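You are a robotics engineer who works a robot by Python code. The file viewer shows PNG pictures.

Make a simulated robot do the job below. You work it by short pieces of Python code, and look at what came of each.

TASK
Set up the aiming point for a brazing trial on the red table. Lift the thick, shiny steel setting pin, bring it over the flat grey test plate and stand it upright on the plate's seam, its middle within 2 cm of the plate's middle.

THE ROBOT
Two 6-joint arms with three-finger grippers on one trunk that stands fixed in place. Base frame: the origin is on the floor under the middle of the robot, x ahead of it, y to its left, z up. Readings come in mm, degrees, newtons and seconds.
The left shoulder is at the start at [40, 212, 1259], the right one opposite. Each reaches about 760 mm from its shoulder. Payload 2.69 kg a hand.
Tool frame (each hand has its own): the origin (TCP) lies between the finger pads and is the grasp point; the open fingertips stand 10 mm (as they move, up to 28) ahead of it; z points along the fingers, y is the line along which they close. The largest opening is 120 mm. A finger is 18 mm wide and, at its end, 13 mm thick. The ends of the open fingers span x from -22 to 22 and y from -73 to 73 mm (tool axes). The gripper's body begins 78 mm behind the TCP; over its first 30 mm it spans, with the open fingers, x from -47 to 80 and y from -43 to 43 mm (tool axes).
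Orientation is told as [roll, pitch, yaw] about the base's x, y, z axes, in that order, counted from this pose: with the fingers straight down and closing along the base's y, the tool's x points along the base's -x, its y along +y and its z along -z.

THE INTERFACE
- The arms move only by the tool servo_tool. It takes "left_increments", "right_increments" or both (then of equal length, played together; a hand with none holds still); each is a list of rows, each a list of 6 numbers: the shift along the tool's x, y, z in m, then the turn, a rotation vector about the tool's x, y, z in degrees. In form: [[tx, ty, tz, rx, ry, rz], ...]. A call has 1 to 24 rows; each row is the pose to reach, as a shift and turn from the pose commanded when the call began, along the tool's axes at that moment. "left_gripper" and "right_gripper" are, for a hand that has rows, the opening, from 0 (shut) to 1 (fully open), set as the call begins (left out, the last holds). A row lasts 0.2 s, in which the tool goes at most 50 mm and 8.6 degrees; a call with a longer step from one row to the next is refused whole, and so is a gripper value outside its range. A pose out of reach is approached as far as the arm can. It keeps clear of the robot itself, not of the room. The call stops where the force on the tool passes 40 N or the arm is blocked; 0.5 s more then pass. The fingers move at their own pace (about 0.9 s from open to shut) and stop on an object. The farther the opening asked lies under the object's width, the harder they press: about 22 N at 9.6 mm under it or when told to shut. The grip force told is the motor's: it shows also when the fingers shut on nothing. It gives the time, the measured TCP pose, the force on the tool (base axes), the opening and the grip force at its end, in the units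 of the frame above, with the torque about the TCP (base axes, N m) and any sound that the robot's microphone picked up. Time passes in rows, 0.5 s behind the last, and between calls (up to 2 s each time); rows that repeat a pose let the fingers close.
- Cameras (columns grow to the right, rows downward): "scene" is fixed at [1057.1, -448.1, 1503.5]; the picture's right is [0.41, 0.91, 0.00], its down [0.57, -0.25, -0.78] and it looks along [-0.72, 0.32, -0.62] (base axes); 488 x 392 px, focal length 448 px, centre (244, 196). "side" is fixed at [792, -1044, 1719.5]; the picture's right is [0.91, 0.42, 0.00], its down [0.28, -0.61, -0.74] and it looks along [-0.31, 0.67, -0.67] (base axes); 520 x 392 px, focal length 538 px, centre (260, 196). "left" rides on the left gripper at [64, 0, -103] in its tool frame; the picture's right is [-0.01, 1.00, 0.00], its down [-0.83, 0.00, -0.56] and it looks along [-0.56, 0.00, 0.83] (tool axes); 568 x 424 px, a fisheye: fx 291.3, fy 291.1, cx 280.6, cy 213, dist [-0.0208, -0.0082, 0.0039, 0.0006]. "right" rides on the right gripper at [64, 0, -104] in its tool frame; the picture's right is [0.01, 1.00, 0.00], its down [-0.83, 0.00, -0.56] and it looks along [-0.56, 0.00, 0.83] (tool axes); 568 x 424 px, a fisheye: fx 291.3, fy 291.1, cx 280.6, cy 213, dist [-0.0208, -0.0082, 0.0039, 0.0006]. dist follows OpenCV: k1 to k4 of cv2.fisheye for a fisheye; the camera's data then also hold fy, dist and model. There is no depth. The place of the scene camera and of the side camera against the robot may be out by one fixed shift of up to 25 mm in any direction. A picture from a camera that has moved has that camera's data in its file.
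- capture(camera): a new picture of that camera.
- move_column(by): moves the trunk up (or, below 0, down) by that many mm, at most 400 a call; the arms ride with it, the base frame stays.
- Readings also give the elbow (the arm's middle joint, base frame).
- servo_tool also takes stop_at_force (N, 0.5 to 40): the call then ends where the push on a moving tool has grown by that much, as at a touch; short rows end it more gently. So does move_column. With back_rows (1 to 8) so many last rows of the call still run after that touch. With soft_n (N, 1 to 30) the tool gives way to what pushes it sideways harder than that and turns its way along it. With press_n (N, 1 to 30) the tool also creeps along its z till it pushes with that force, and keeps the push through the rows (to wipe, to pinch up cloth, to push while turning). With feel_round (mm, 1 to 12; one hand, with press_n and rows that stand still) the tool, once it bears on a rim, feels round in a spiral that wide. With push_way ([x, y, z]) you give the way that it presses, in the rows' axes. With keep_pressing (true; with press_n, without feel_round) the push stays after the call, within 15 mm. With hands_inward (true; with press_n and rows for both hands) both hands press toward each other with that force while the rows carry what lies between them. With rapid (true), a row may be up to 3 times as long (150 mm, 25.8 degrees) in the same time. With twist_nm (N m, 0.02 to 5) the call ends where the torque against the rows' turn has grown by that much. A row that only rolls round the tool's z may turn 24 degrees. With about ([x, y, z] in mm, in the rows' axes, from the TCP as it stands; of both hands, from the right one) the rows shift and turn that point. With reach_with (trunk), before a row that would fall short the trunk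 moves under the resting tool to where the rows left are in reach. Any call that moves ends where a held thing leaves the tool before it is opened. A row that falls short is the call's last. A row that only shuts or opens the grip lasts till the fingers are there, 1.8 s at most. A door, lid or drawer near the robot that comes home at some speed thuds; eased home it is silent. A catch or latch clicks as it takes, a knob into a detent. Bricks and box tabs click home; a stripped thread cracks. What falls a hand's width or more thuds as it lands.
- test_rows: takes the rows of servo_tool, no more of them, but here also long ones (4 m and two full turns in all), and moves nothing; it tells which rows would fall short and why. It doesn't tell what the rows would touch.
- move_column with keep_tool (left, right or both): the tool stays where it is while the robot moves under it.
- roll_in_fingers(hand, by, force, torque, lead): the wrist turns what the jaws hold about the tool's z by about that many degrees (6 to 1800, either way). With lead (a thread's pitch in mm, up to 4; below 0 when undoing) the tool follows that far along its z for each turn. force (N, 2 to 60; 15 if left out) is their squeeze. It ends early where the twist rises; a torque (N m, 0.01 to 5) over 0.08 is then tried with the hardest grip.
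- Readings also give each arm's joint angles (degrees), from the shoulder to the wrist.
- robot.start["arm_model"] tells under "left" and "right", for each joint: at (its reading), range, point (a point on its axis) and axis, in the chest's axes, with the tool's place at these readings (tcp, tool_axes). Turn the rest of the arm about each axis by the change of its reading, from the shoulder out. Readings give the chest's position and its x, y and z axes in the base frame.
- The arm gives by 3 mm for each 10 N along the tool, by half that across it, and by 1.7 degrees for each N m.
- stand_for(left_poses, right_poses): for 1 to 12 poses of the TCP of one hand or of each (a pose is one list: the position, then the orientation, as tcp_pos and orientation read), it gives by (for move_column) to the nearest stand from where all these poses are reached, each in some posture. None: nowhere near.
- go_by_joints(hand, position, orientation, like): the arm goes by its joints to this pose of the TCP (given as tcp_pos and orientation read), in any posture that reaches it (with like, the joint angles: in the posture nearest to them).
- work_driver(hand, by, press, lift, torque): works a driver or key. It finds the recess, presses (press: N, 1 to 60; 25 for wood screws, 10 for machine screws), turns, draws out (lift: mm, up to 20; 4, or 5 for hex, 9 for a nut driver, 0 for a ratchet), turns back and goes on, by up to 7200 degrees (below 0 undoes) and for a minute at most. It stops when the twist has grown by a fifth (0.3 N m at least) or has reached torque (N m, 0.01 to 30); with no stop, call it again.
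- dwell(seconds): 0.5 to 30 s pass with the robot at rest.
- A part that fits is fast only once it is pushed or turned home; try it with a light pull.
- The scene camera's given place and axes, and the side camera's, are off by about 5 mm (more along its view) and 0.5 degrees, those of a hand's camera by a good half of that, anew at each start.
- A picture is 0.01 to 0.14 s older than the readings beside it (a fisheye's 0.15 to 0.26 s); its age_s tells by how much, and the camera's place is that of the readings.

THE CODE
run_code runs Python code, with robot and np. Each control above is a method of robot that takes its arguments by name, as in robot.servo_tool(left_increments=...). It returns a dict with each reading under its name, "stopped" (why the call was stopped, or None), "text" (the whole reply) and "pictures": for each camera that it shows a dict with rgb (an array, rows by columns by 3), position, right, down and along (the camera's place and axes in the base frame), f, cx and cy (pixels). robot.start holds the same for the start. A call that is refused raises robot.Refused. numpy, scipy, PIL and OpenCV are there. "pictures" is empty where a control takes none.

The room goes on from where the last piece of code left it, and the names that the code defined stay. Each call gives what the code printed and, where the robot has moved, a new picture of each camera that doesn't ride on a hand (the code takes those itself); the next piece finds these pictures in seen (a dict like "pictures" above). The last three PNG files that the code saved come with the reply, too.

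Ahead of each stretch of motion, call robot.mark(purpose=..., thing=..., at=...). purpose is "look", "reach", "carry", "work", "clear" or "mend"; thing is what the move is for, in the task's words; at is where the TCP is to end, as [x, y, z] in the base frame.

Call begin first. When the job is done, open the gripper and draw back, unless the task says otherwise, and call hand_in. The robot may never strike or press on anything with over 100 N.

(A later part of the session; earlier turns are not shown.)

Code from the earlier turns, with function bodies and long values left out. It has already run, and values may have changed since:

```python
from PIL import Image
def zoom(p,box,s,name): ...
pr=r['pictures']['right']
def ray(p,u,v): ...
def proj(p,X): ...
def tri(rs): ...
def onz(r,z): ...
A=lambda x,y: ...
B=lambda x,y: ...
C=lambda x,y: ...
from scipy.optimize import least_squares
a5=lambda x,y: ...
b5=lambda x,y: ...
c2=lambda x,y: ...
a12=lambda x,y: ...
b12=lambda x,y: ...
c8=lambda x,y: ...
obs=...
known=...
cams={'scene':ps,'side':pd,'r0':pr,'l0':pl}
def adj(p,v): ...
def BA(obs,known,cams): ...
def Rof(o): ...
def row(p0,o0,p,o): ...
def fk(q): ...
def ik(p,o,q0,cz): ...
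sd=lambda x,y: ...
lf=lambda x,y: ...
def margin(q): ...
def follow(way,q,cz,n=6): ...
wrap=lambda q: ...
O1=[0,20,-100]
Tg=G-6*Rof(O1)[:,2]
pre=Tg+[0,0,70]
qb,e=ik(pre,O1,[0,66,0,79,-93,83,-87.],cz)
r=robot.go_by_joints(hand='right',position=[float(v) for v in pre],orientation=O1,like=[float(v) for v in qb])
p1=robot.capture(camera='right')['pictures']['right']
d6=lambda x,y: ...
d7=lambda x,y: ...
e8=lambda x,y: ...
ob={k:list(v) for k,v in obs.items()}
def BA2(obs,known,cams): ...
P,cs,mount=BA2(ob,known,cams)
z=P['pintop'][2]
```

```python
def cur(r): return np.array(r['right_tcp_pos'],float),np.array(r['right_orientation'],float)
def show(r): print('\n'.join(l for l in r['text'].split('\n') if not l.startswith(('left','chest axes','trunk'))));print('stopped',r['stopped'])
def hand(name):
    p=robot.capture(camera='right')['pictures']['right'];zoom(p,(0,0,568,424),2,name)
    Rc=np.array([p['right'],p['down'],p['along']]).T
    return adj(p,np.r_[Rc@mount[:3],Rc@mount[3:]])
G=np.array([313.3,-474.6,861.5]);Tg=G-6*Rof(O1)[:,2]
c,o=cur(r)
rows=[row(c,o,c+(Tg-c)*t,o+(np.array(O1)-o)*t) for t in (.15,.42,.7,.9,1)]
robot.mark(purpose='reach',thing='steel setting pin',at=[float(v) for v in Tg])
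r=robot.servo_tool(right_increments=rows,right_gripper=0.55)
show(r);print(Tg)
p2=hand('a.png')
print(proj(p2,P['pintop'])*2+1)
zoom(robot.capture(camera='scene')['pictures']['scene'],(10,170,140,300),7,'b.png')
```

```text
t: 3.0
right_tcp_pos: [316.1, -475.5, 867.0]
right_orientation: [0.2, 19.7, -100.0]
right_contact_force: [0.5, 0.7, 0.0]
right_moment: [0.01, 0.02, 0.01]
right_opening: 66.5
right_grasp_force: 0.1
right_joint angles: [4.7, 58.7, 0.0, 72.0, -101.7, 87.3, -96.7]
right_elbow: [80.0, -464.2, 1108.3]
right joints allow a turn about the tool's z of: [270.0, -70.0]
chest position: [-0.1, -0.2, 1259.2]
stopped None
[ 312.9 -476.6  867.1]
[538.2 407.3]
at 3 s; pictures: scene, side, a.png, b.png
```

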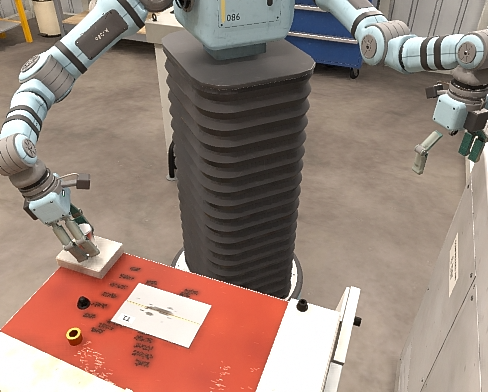

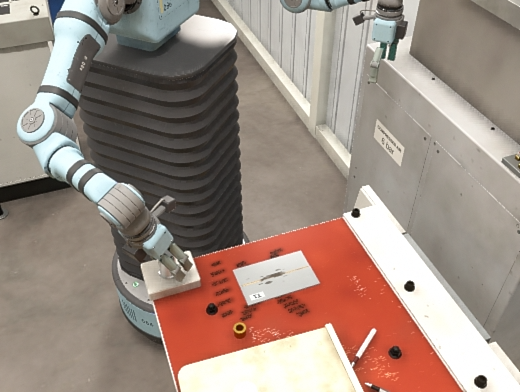

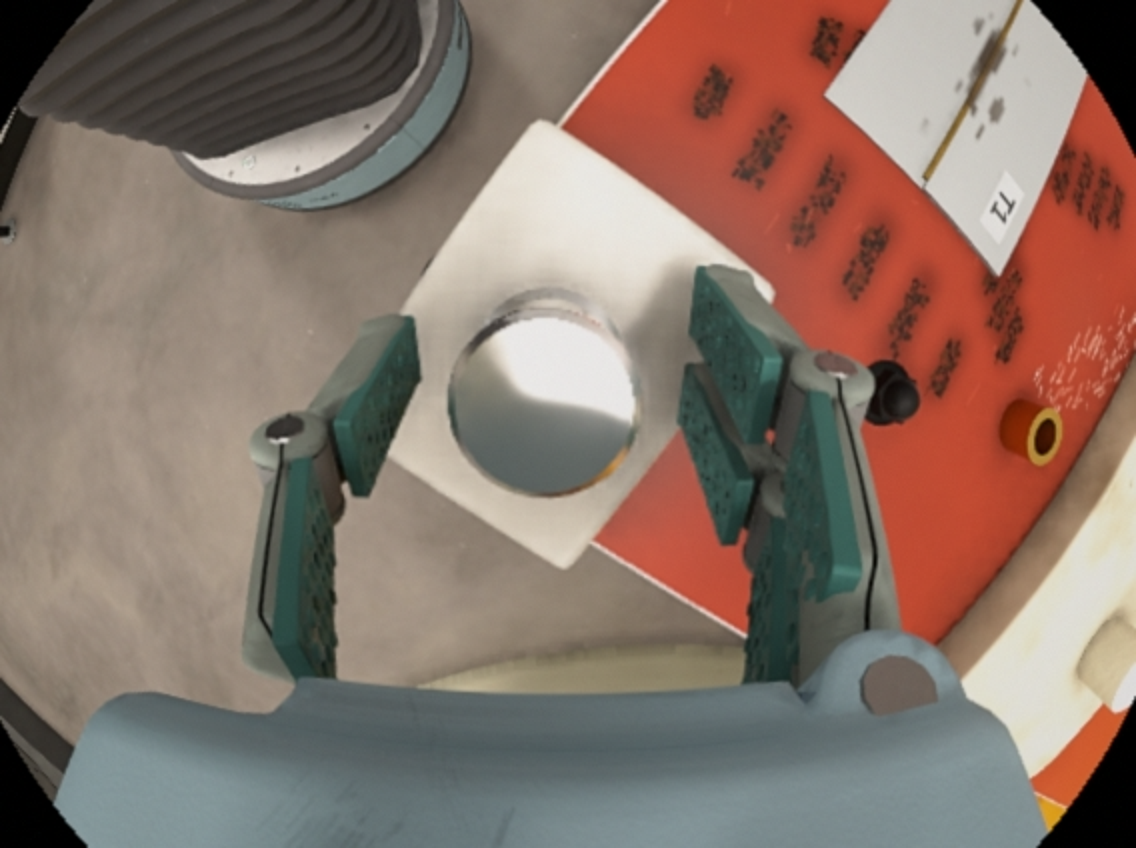

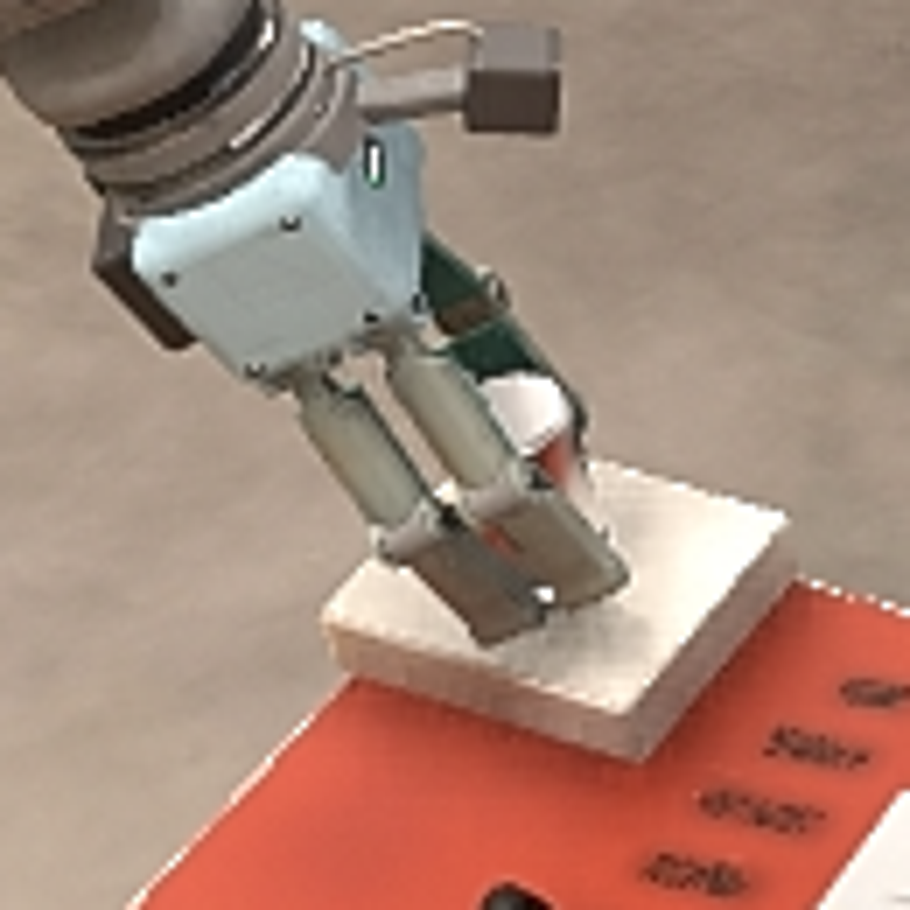

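```python
c,o=cur(r)
robot.mark(purpose='reach',thing='steel setting pin',at=[float(v) for v in c+Rof(o)@[0,-1.5,0]])
r=robot.servo_tool(right_increments=[[0,-.0015,0,0,0,0]]*2,right_gripper=0.0)
show(r);rg=r
p3=hand('a.png')
```

```text
t: 3.6
right_tcp_pos: [314.3, -475.8, 866.8]
right_orientation: [0.1, 19.7, -100.0]
right_contact_force: [-1.3, -0.1, 0.5]
right_moment: [-0.02, -0.01, 0.0]
right_opening: 35.9
right_grasp_force: 21.8
right_joint angles: [4.7, 58.6, 0.0, 71.7, -101.7, 87.3, -96.9]
right_elbow: [78.4, -462.9, 1108.7]
right joints allow a turn about the tool's z of: [270.0, -70.0]
chest position: [-0.2, -0.1, 1259.2]
stopped None
at 4 s; pictures: scene, side, a.png
```

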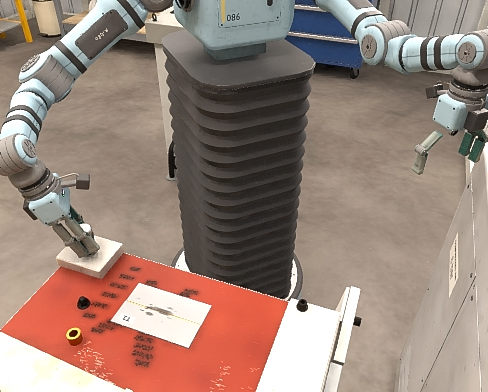

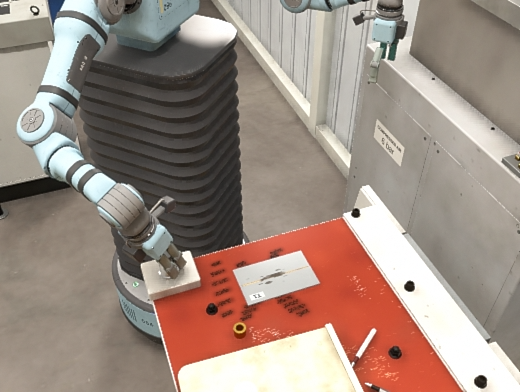

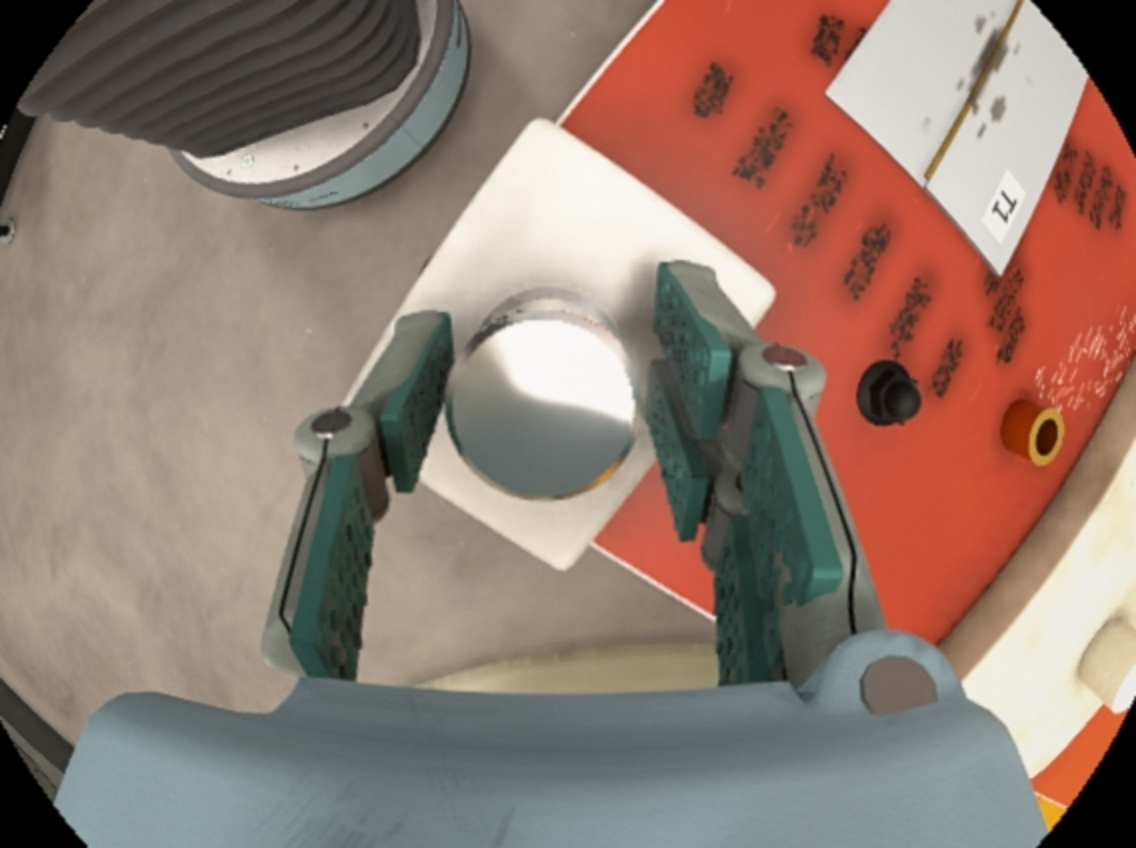

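```python
p3=hand('a.png')
c,o=cur(r)
robot.mark(purpose='carry',thing='steel setting pin',at=[float(v) for v in c+[0,0,30]])
r=robot.servo_tool(right_increments=[row(c,o,c+[0,0,h],o) for h in (10,20,30)],stop_at_force=15)
show(r)
p4=hand('b.png')
zoom(robot.capture(camera='side')['pictures']['side'],(120,200,230,310),8,'c.png')
```

```text
t: 5.2
right_tcp_pos: [313.4, -475.6, 896.5]
right_orientation: [0.2, 19.7, -100.0]
right_contact_force: [-0.4, 0.4, -4.7]
right_moment: [-0.03, 0.0, -0.01]
right_opening: 35.9
right_grasp_force: 21.6
right_joint angles: [1.9, 64.0, 0.0, 76.9, -96.1, 87.0, -93.0]
right_elbow: [72.3, -476.4, 1132.4]
right joints allow a turn about the tool's z of: [260.0, -70.0]
chest position: [1.1, -1.3, 1258.6]
stopped None
at 5 s; pictures: scene, side, a.png, b.png, c.png
```

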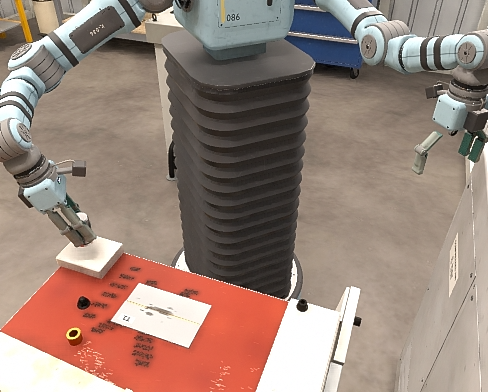

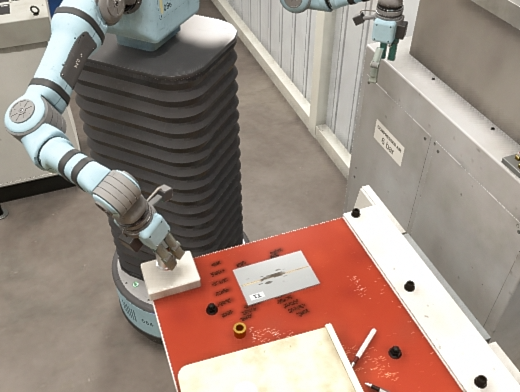

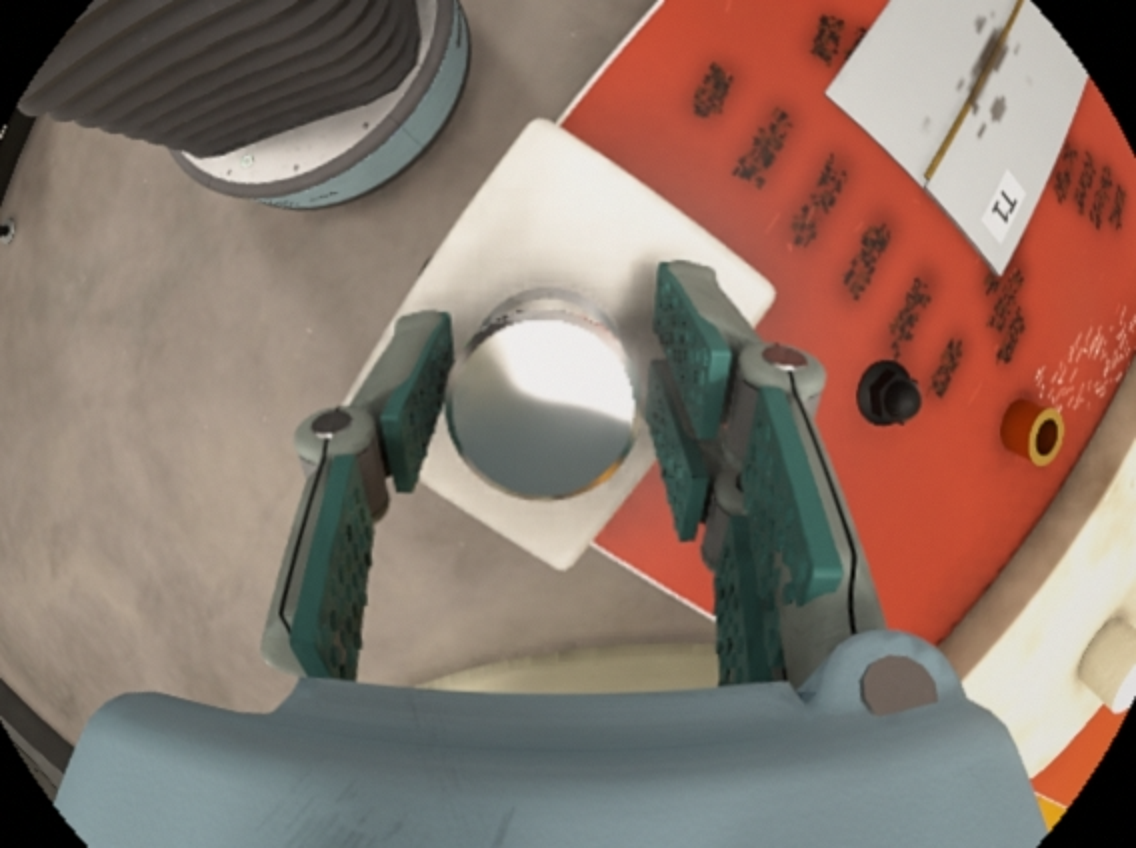

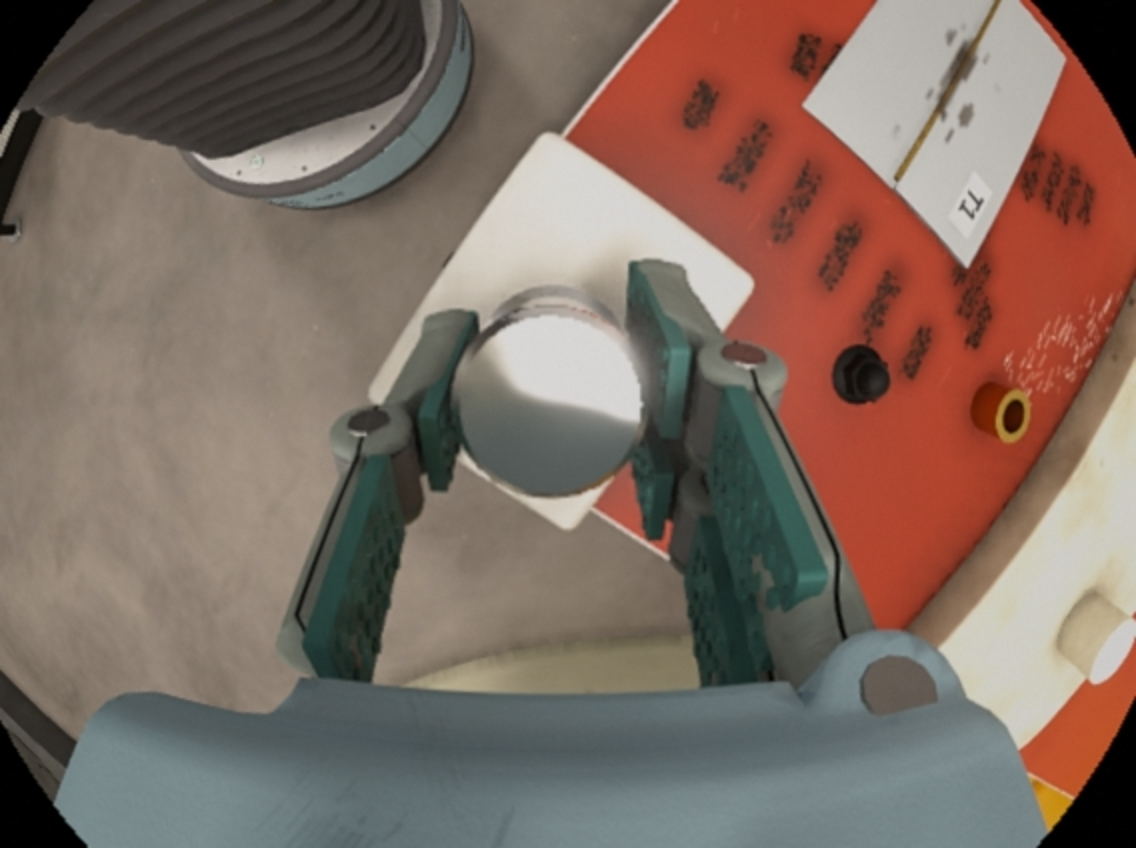

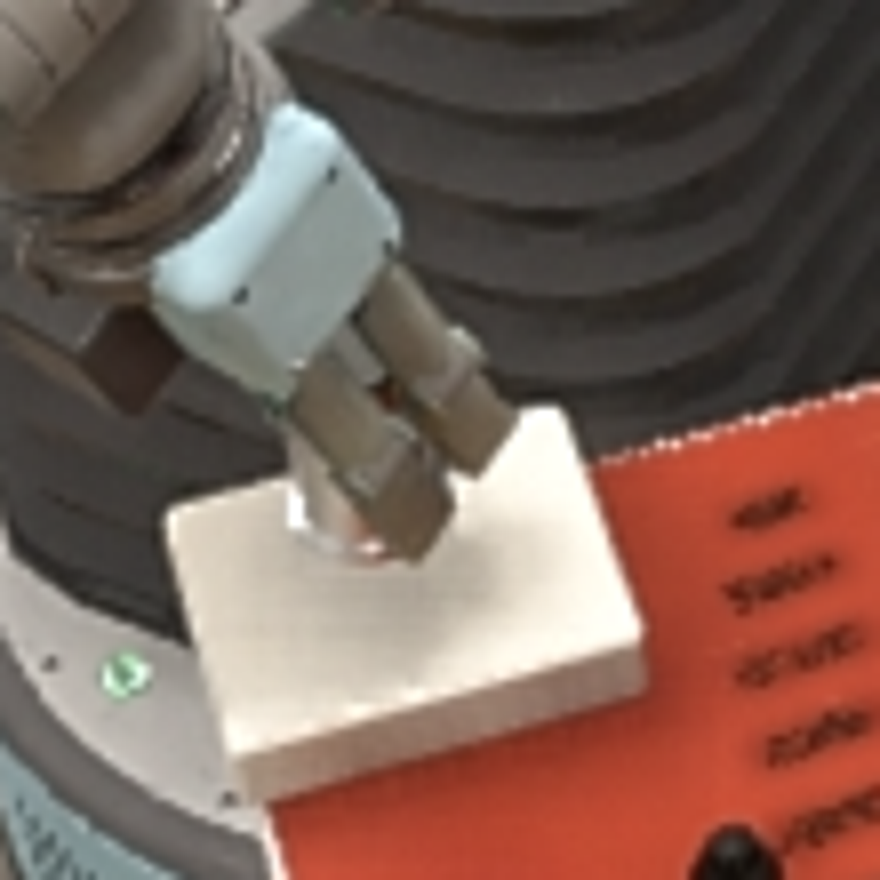

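```python
c,o=cur(r)
top=onz(ray(p4,549/2-.5,400/2-.5),c[2]+16);off=Rof(o).T@(top-c);print(top,off)
PM=np.array([514.7,-377.5,800.])
O2=np.array([0.1,19.7,-145])
Th=PM+[0,0,61+18]-Rof(O2)@off;print(Th)
n=10;rows=[]
for i in range(1,n+1):
    s=i/n;t=s*s*(3-2*s)
    rows.append(row(c,o,c+(Th-c)*t+[0,0,18*np.sin(np.pi*t)],o+(O2-o)*t))
tr=robot.test_rows(right_increments=rows)['text'];print(tr)
if 'short' not in tr or 'no row' in tr.lower():
    robot.mark(purpose='carry',thing='steel setting pin',at=[float(v) for v in Th-[0,0,18]])
    r=robot.servo_tool(right_increments=rows);show(r)
    p5=hand('a.png')
    zoom(robot.capture(camera='side')['pictures']['side'],(210,200,330,320),8,'c.png')
```

```text
[ 313.8 -473.6  912.5] [  7.3   0.1 -14.4]
[ 513.  -378.6  863. ]
every row is in reach
t: 7.7
right_tcp_pos: [512.7, -379.8, 862.6]
right_orientation: [-0.1, 19.7, -144.7]
right_contact_force: [-0.4, 0.3, -4.2]
right_moment: [0.02, 0.02, 0.01]
right_opening: 35.9
right_grasp_force: 22.1
right_joint angles: [38.3, 27.5, 0.0, 54.4, -143.1, 83.2, -51.2]
right_elbow: [222.7, -350.4, 1073.0]
right joints allow a turn about the tool's z of: [220.0, -120.0]
chest position: [1.5, -1.3, 1258.6]
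stopped None
at 8 s; pictures: scene, side, a.png, c.png
```

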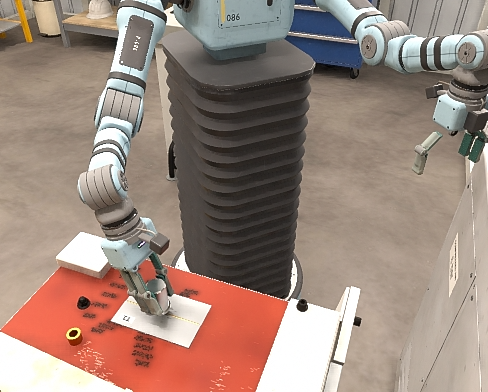

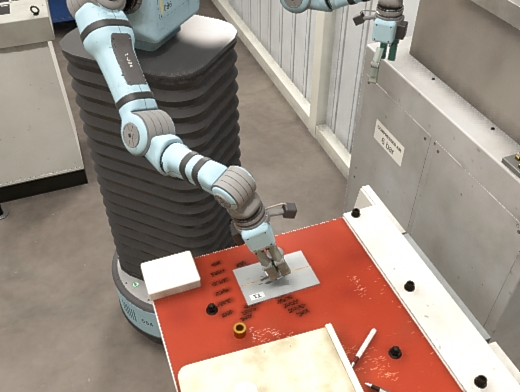

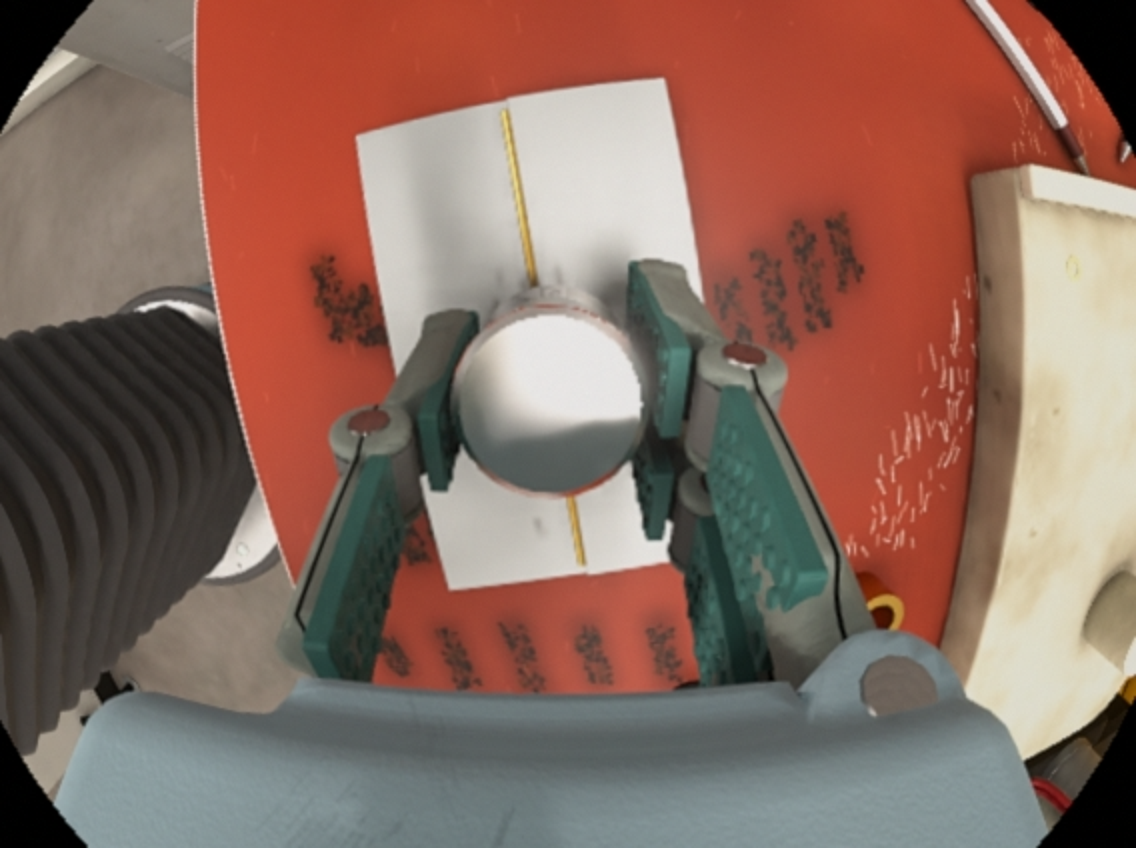

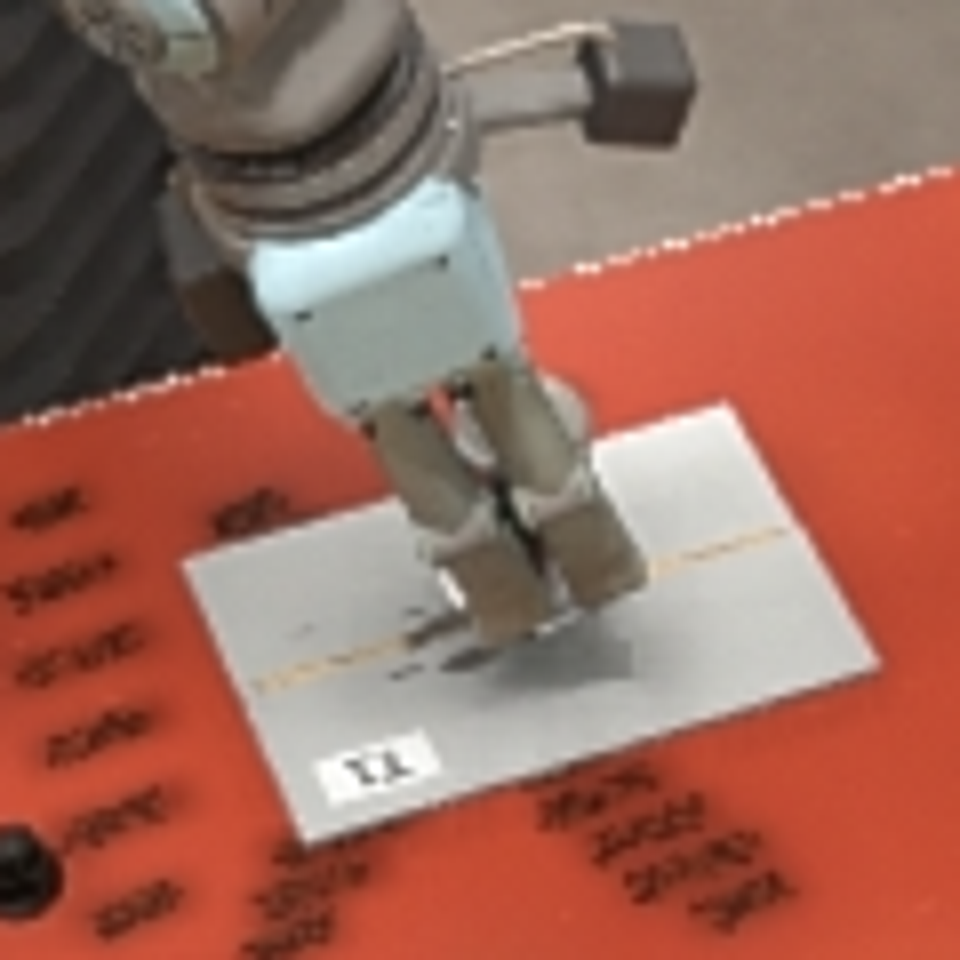

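```python
c,o=cur(r)
H=lambda x,y,z=801:onz(ray(p5,x/2-.5,y/2-.5),z)
s1,s2=H(582,565),H(505,110);k1,k2,k3=H(450,590),H(356,136),H(665,78)
print(s1,s2,(s1+s2)/2,k1,k2,k3,(k1+k3)/2,np.linalg.norm(k1-k2),np.linalg.norm(k3-k2))
print('pin',H(549,400,c[2]+16))
```

```text
[ 460.  -429.9  801. ] [ 567.6 -322.2  801. ] [ 513.8 -376.1  801. ] [ 423.9 -398.3  801. ] [ 535.3 -285.5  801. ] [ 607.1 -355.8  801. ] [ 515.5 -377.1  801. ] 158.5760587864203 100.47255383315945
pin [ 513.6 -379.9  878.6]
at 8 s; pictures: none, as the robot has not moved
```

```python
d=np.array([0.9,3.0,0])
robot.mark(purpose='carry',thing='steel setting pin',at=[float(v) for v in c+d-[0,0,18]])
rows=[row(c,o,c+d*min(1,h/9)-[0,0,h],o) for h in (4.5,9,12,14,16,18,20,22,24)]
r=robot.servo_tool(right_increments=rows,stop_at_force=4);show(r)
p6=hand('a.png')
zoom(robot.capture(camera='scene')['pictures']['scene'],(100,240,220,360),8,'c.png')
```

```text
t: 9.8
right_tcp_pos: [512.9, -375.2, 845.6]
right_orientation: [-0.2, 19.7, -144.7]
right_contact_force: [0.9, -0.4, -4.2]
right_moment: [0.01, 0.01, -0.02]
right_opening: 35.9
right_grasp_force: 21.6
right_joint angles: [38.3, 26.3, 0.0, 51.0, -143.9, 80.0, -52.7]
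right_elbow: [222.8, -343.4, 1070.4]
right joints allow a turn about the tool's z of: [220.0, -120.0]
chest position: [1.5, -1.2, 1258.6]
stopped in row 8 (right hand): the force on the tool changed by as much as was asked; the commanded pose now lies on the row's line, as far along as the tool got
stopped stopped in row 8 (right hand): the force on the tool changed by as much as was asked; the commanded pose now lies on the row's line, as far along as the tool got
at 10 s; pictures: scene, side, a.png, c.png
```

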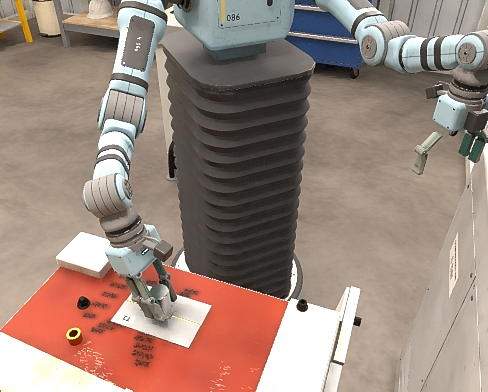

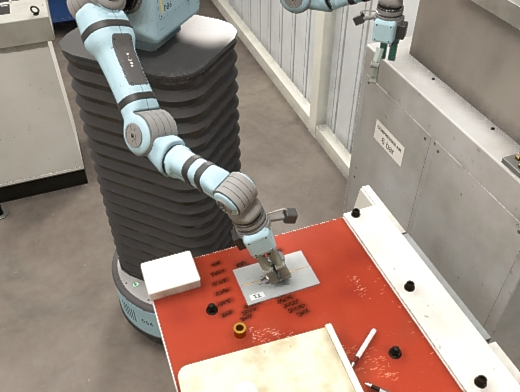

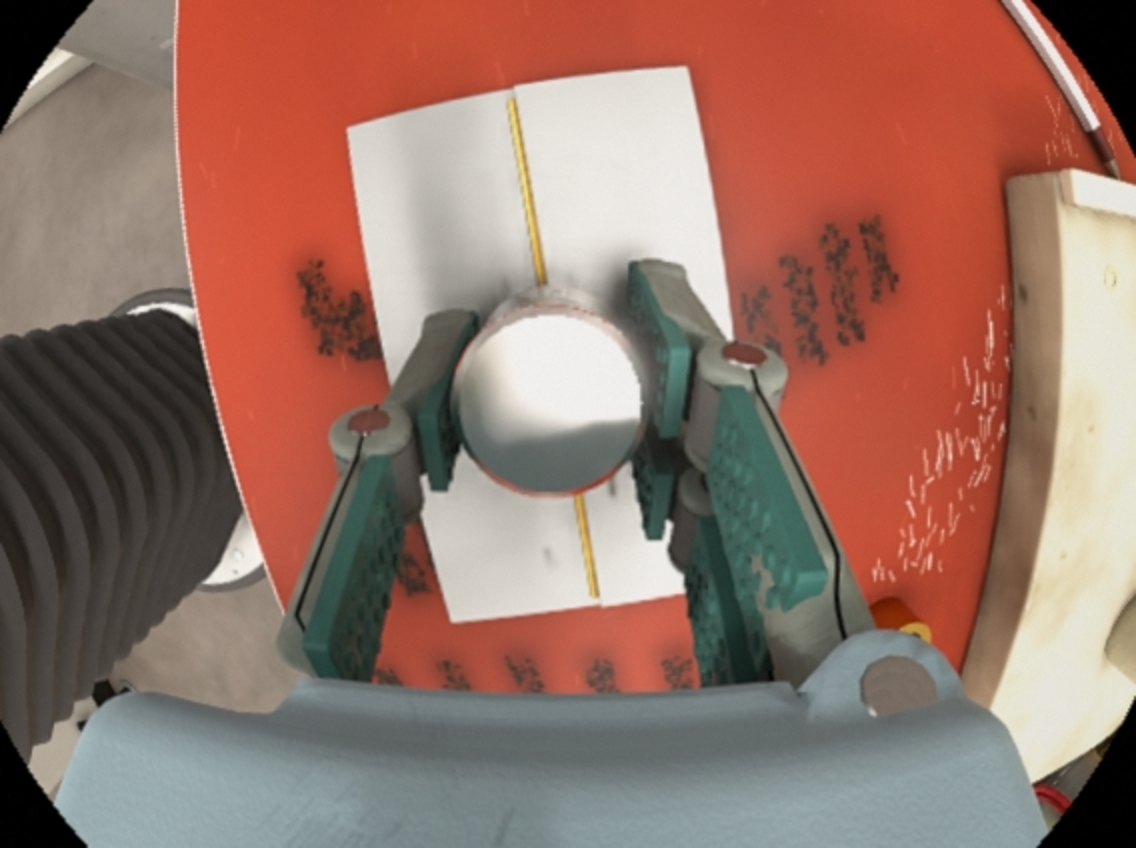

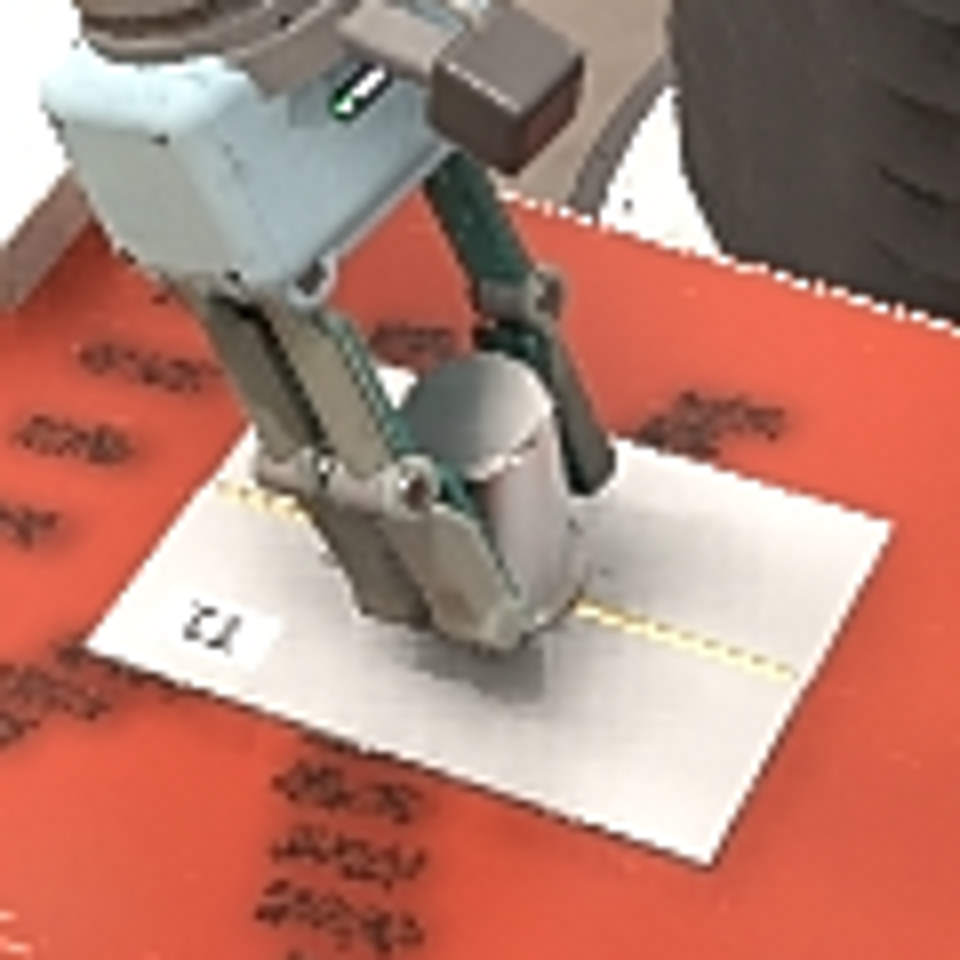

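```python
c,o=cur(r)
robot.mark(purpose='carry',thing='steel setting pin',at=[float(v) for v in c-[0,0,1.3]])
r=robot.servo_tool(right_increments=[row(c,o,c-[0,0,1.3],o)]);show(r)
c,o=cur(r)
if r['right_contact_force'][2]>-2.8:
    end=c+[-30,-30,125]
    robot.mark(purpose='clear',thing='steel setting pin',at=[float(v) for v in end])
    r=robot.servo_tool(right_increments=[[0]*6],right_gripper=0.65);show(r)
    p7=hand('a.png')
    zoom(robot.capture(camera='scene')['pictures']['scene'],(100,240,220,360),8,'c.png')
```

```text
t: 10.2
right_tcp_pos: [513.2, -375.1, 845.5]
right_orientation: [-0.2, 19.8, -144.6]
right_contact_force: [1.0, 0.1, -3.0]
right_moment: [-0.05, -0.01, -0.01]
right_opening: 35.9
right_grasp_force: 22.0
right_joint angles: [38.4, 26.3, 0.0, 50.6, -143.9, 79.8, -52.9]
right_elbow: [224.8, -341.4, 1072.1]
right joints allow a turn about the tool's z of: [220.0, -120.0]
chest position: [1.2, -0.8, 1258.6]
stopped None
at 10 s; pictures: scene, side
```

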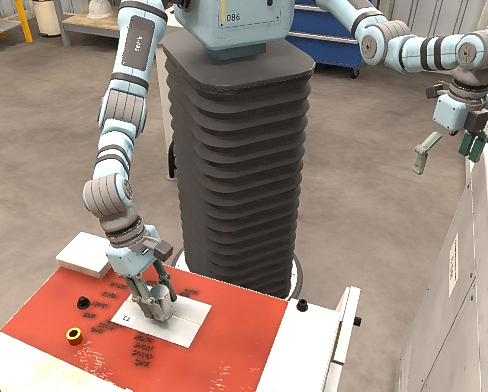

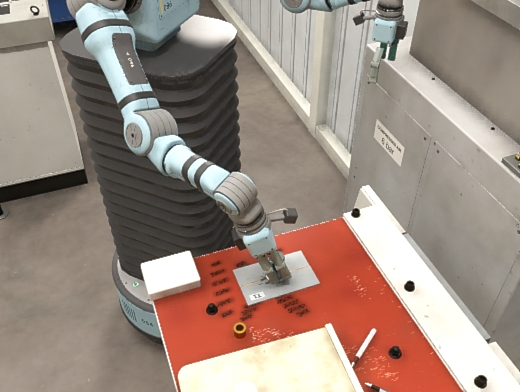

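```python
c,o=cur(r)
offs=[[-1,-2,10],[-5,-7,35],[-12,-15,68],[-24,-24,100],[-36,-31,122],[-42,-34,130]]
rows=[row(c,o,c+np.array(v),o) for v in offs]
tr=robot.test_rows(right_increments=rows)['text'];print(tr)
assert 'every row' in tr
robot.mark(purpose='clear',thing='steel setting pin',at=[float(v) for v in c+offs[-1]])
r=robot.servo_tool(right_increments=[[0]*6],right_gripper=0.6);show(r)
assert r['right_opening']>58
r=robot.servo_tool(right_increments=rows,right_gripper=1.0);show(r)
p7=hand('a.png')
zoom(robot.capture(camera='scene')['pictures']['scene'],(100,240,220,360),8,'b.png')
zoom(robot.capture(camera='side')['pictures']['side'],(210,200,330,320),8,'c.png')
```

```text
every row is in reach
t: 10.9
right_tcp_pos: [513.6, -375.5, 845.0]
right_orientation: [-0.2, 19.7, -144.6]
right_contact_force: [0.8, 0.2, -0.6]
right_mean force: [-0.59, 0.15, -0.59]
right_moment: [0.01, 0.0, -0.01]
right_opening: 72.3
right_grasp_force: 0.1
right_joint angles: [38.6, 26.3, 0.0, 50.2, -143.9, 79.7, -53.1]
right_elbow: [227.3, -343.1, 1072.8]
right joints allow a turn about the tool's z of: [220.0, -120.0]
chest position: [1.6, -0.5, 1258.4]
stopped None
t: 12.6
right_tcp_pos: [468.6, -410.3, 975.6]
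right_orientation: [0.0, 19.7, -144.7]
right_contact_force: [0.5, -0.6, -0.8]
right_moment: [0.04, 0.0, 0.02]
right_opening: 120.0
right_grasp_force: 0.1
right_joint angles: [35.1, 41.4, 0.0, 79.4, -129.0, 101.7, -38.6]
right_elbow: [185.8, -406.6, 1096.5]
right joints allow a turn about the tool's z of: [210.0, -130.0]
chest position: [1.6, -0.4, 1258.4]
stopped None
at 13 s; pictures: scene, side, a.png, b.png, c.png
```

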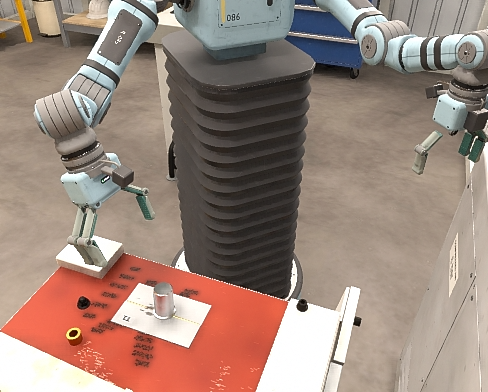

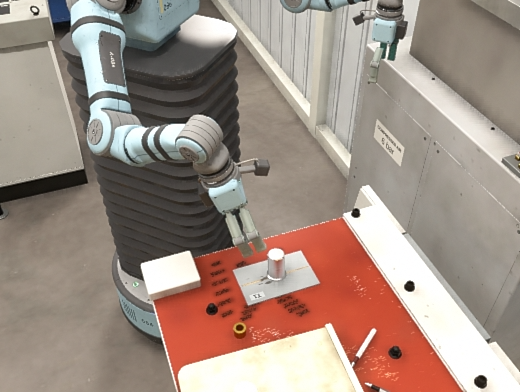

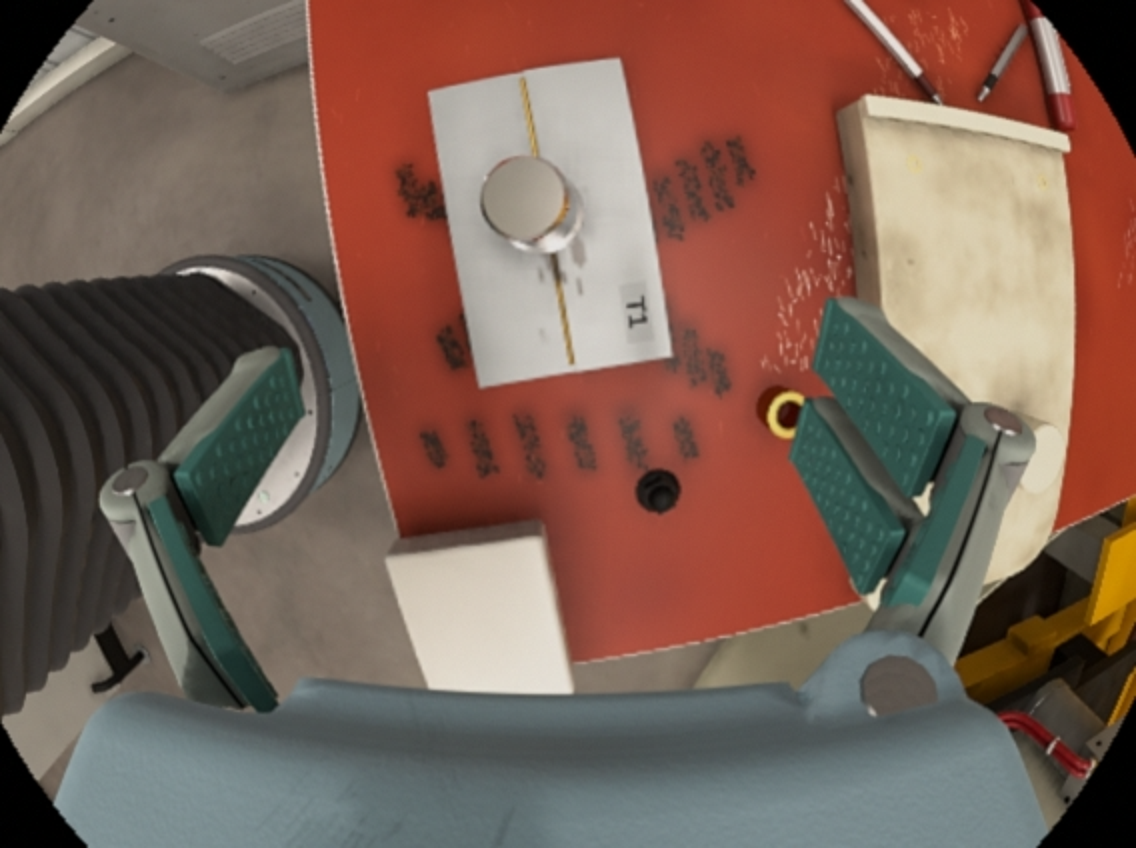

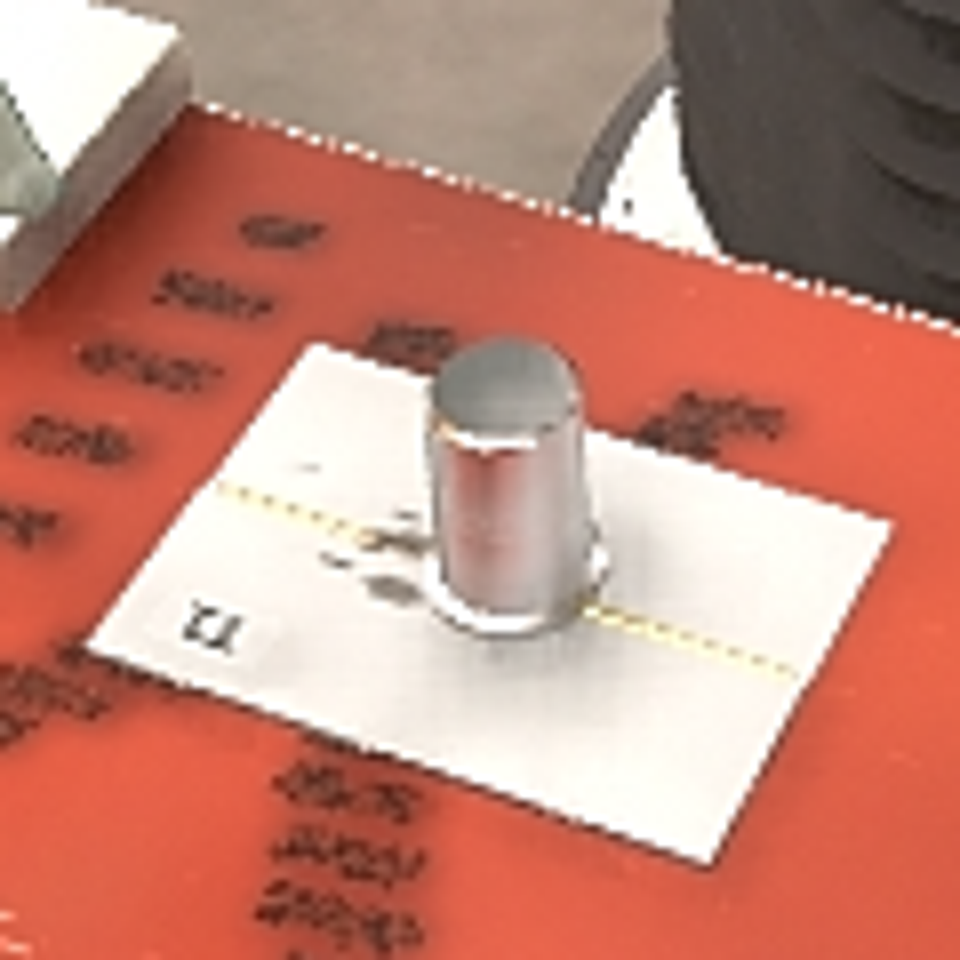

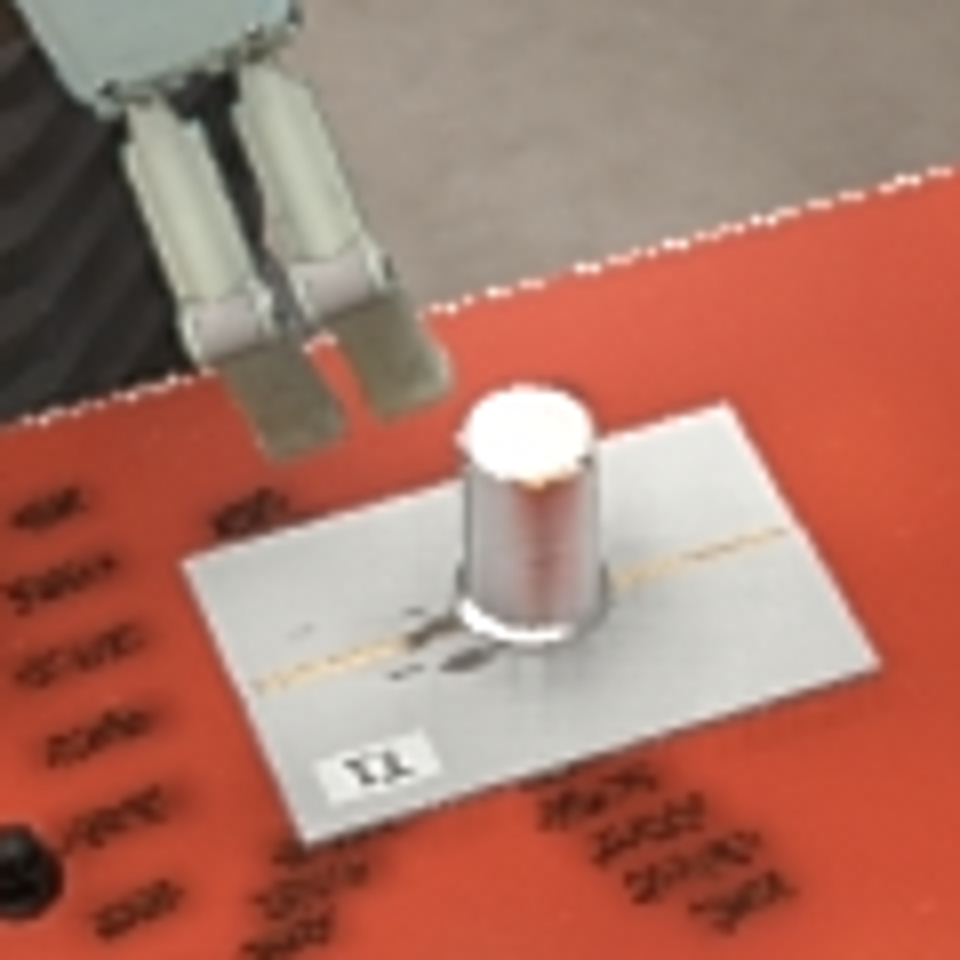

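```python
Hs=lambda x,y:ray(cs['scene'],100+x/8-.5,240+y/8-.5)
Hd=lambda x,y:ray(cs['side'],210+x/8-.5,200+y/8-.5)
Hr=lambda x,y:ray(p7,x/2-.5,y/2-.5)
print('top',tri([Hs(506,388),Hd(528,433),Hr(523,198)]))
print('foot',tri([Hs(515,568),Hd(532,592),Hr(540,212)]))
print('plate',np.mean([onz(Hr(*u),801) for u in((429,92),(620,58),(673,357),(479,388))],0))
```

```text
top (array([ 509.5, -366.6,  858. ]), [0.7, 0.7, 0.9])
foot (array([ 513.5, -371. ,  800.4]), [1.9, 0.6, 2.4])
plate [ 514.9 -373.7  801. ]
at 13 s; pictures: none, as the robot has not moved
```

```python
p7=hand('a.png')
zoom(p7,(230,68,300,138),14,'a.png')
im=Image.new('RGB',(1200,600))
im.paste(Image.fromarray(p6['rgb']).crop((236,28,276,68)).resize((600,600),Image.BICUBIC),(0,0))
im.paste(Image.fromarray(p6['rgb']).crop((278,278,318,318)).resize((600,600),Image.BICUBIC),(600,0));im.save('b.png')
zoom(p3,(405,30,515,145),9,'c.png')
print(p7['position'])
```

```text
[ 488.6 -400.1 1093.9]
at 13 s; pictures: a.png, b.png, c.png
```

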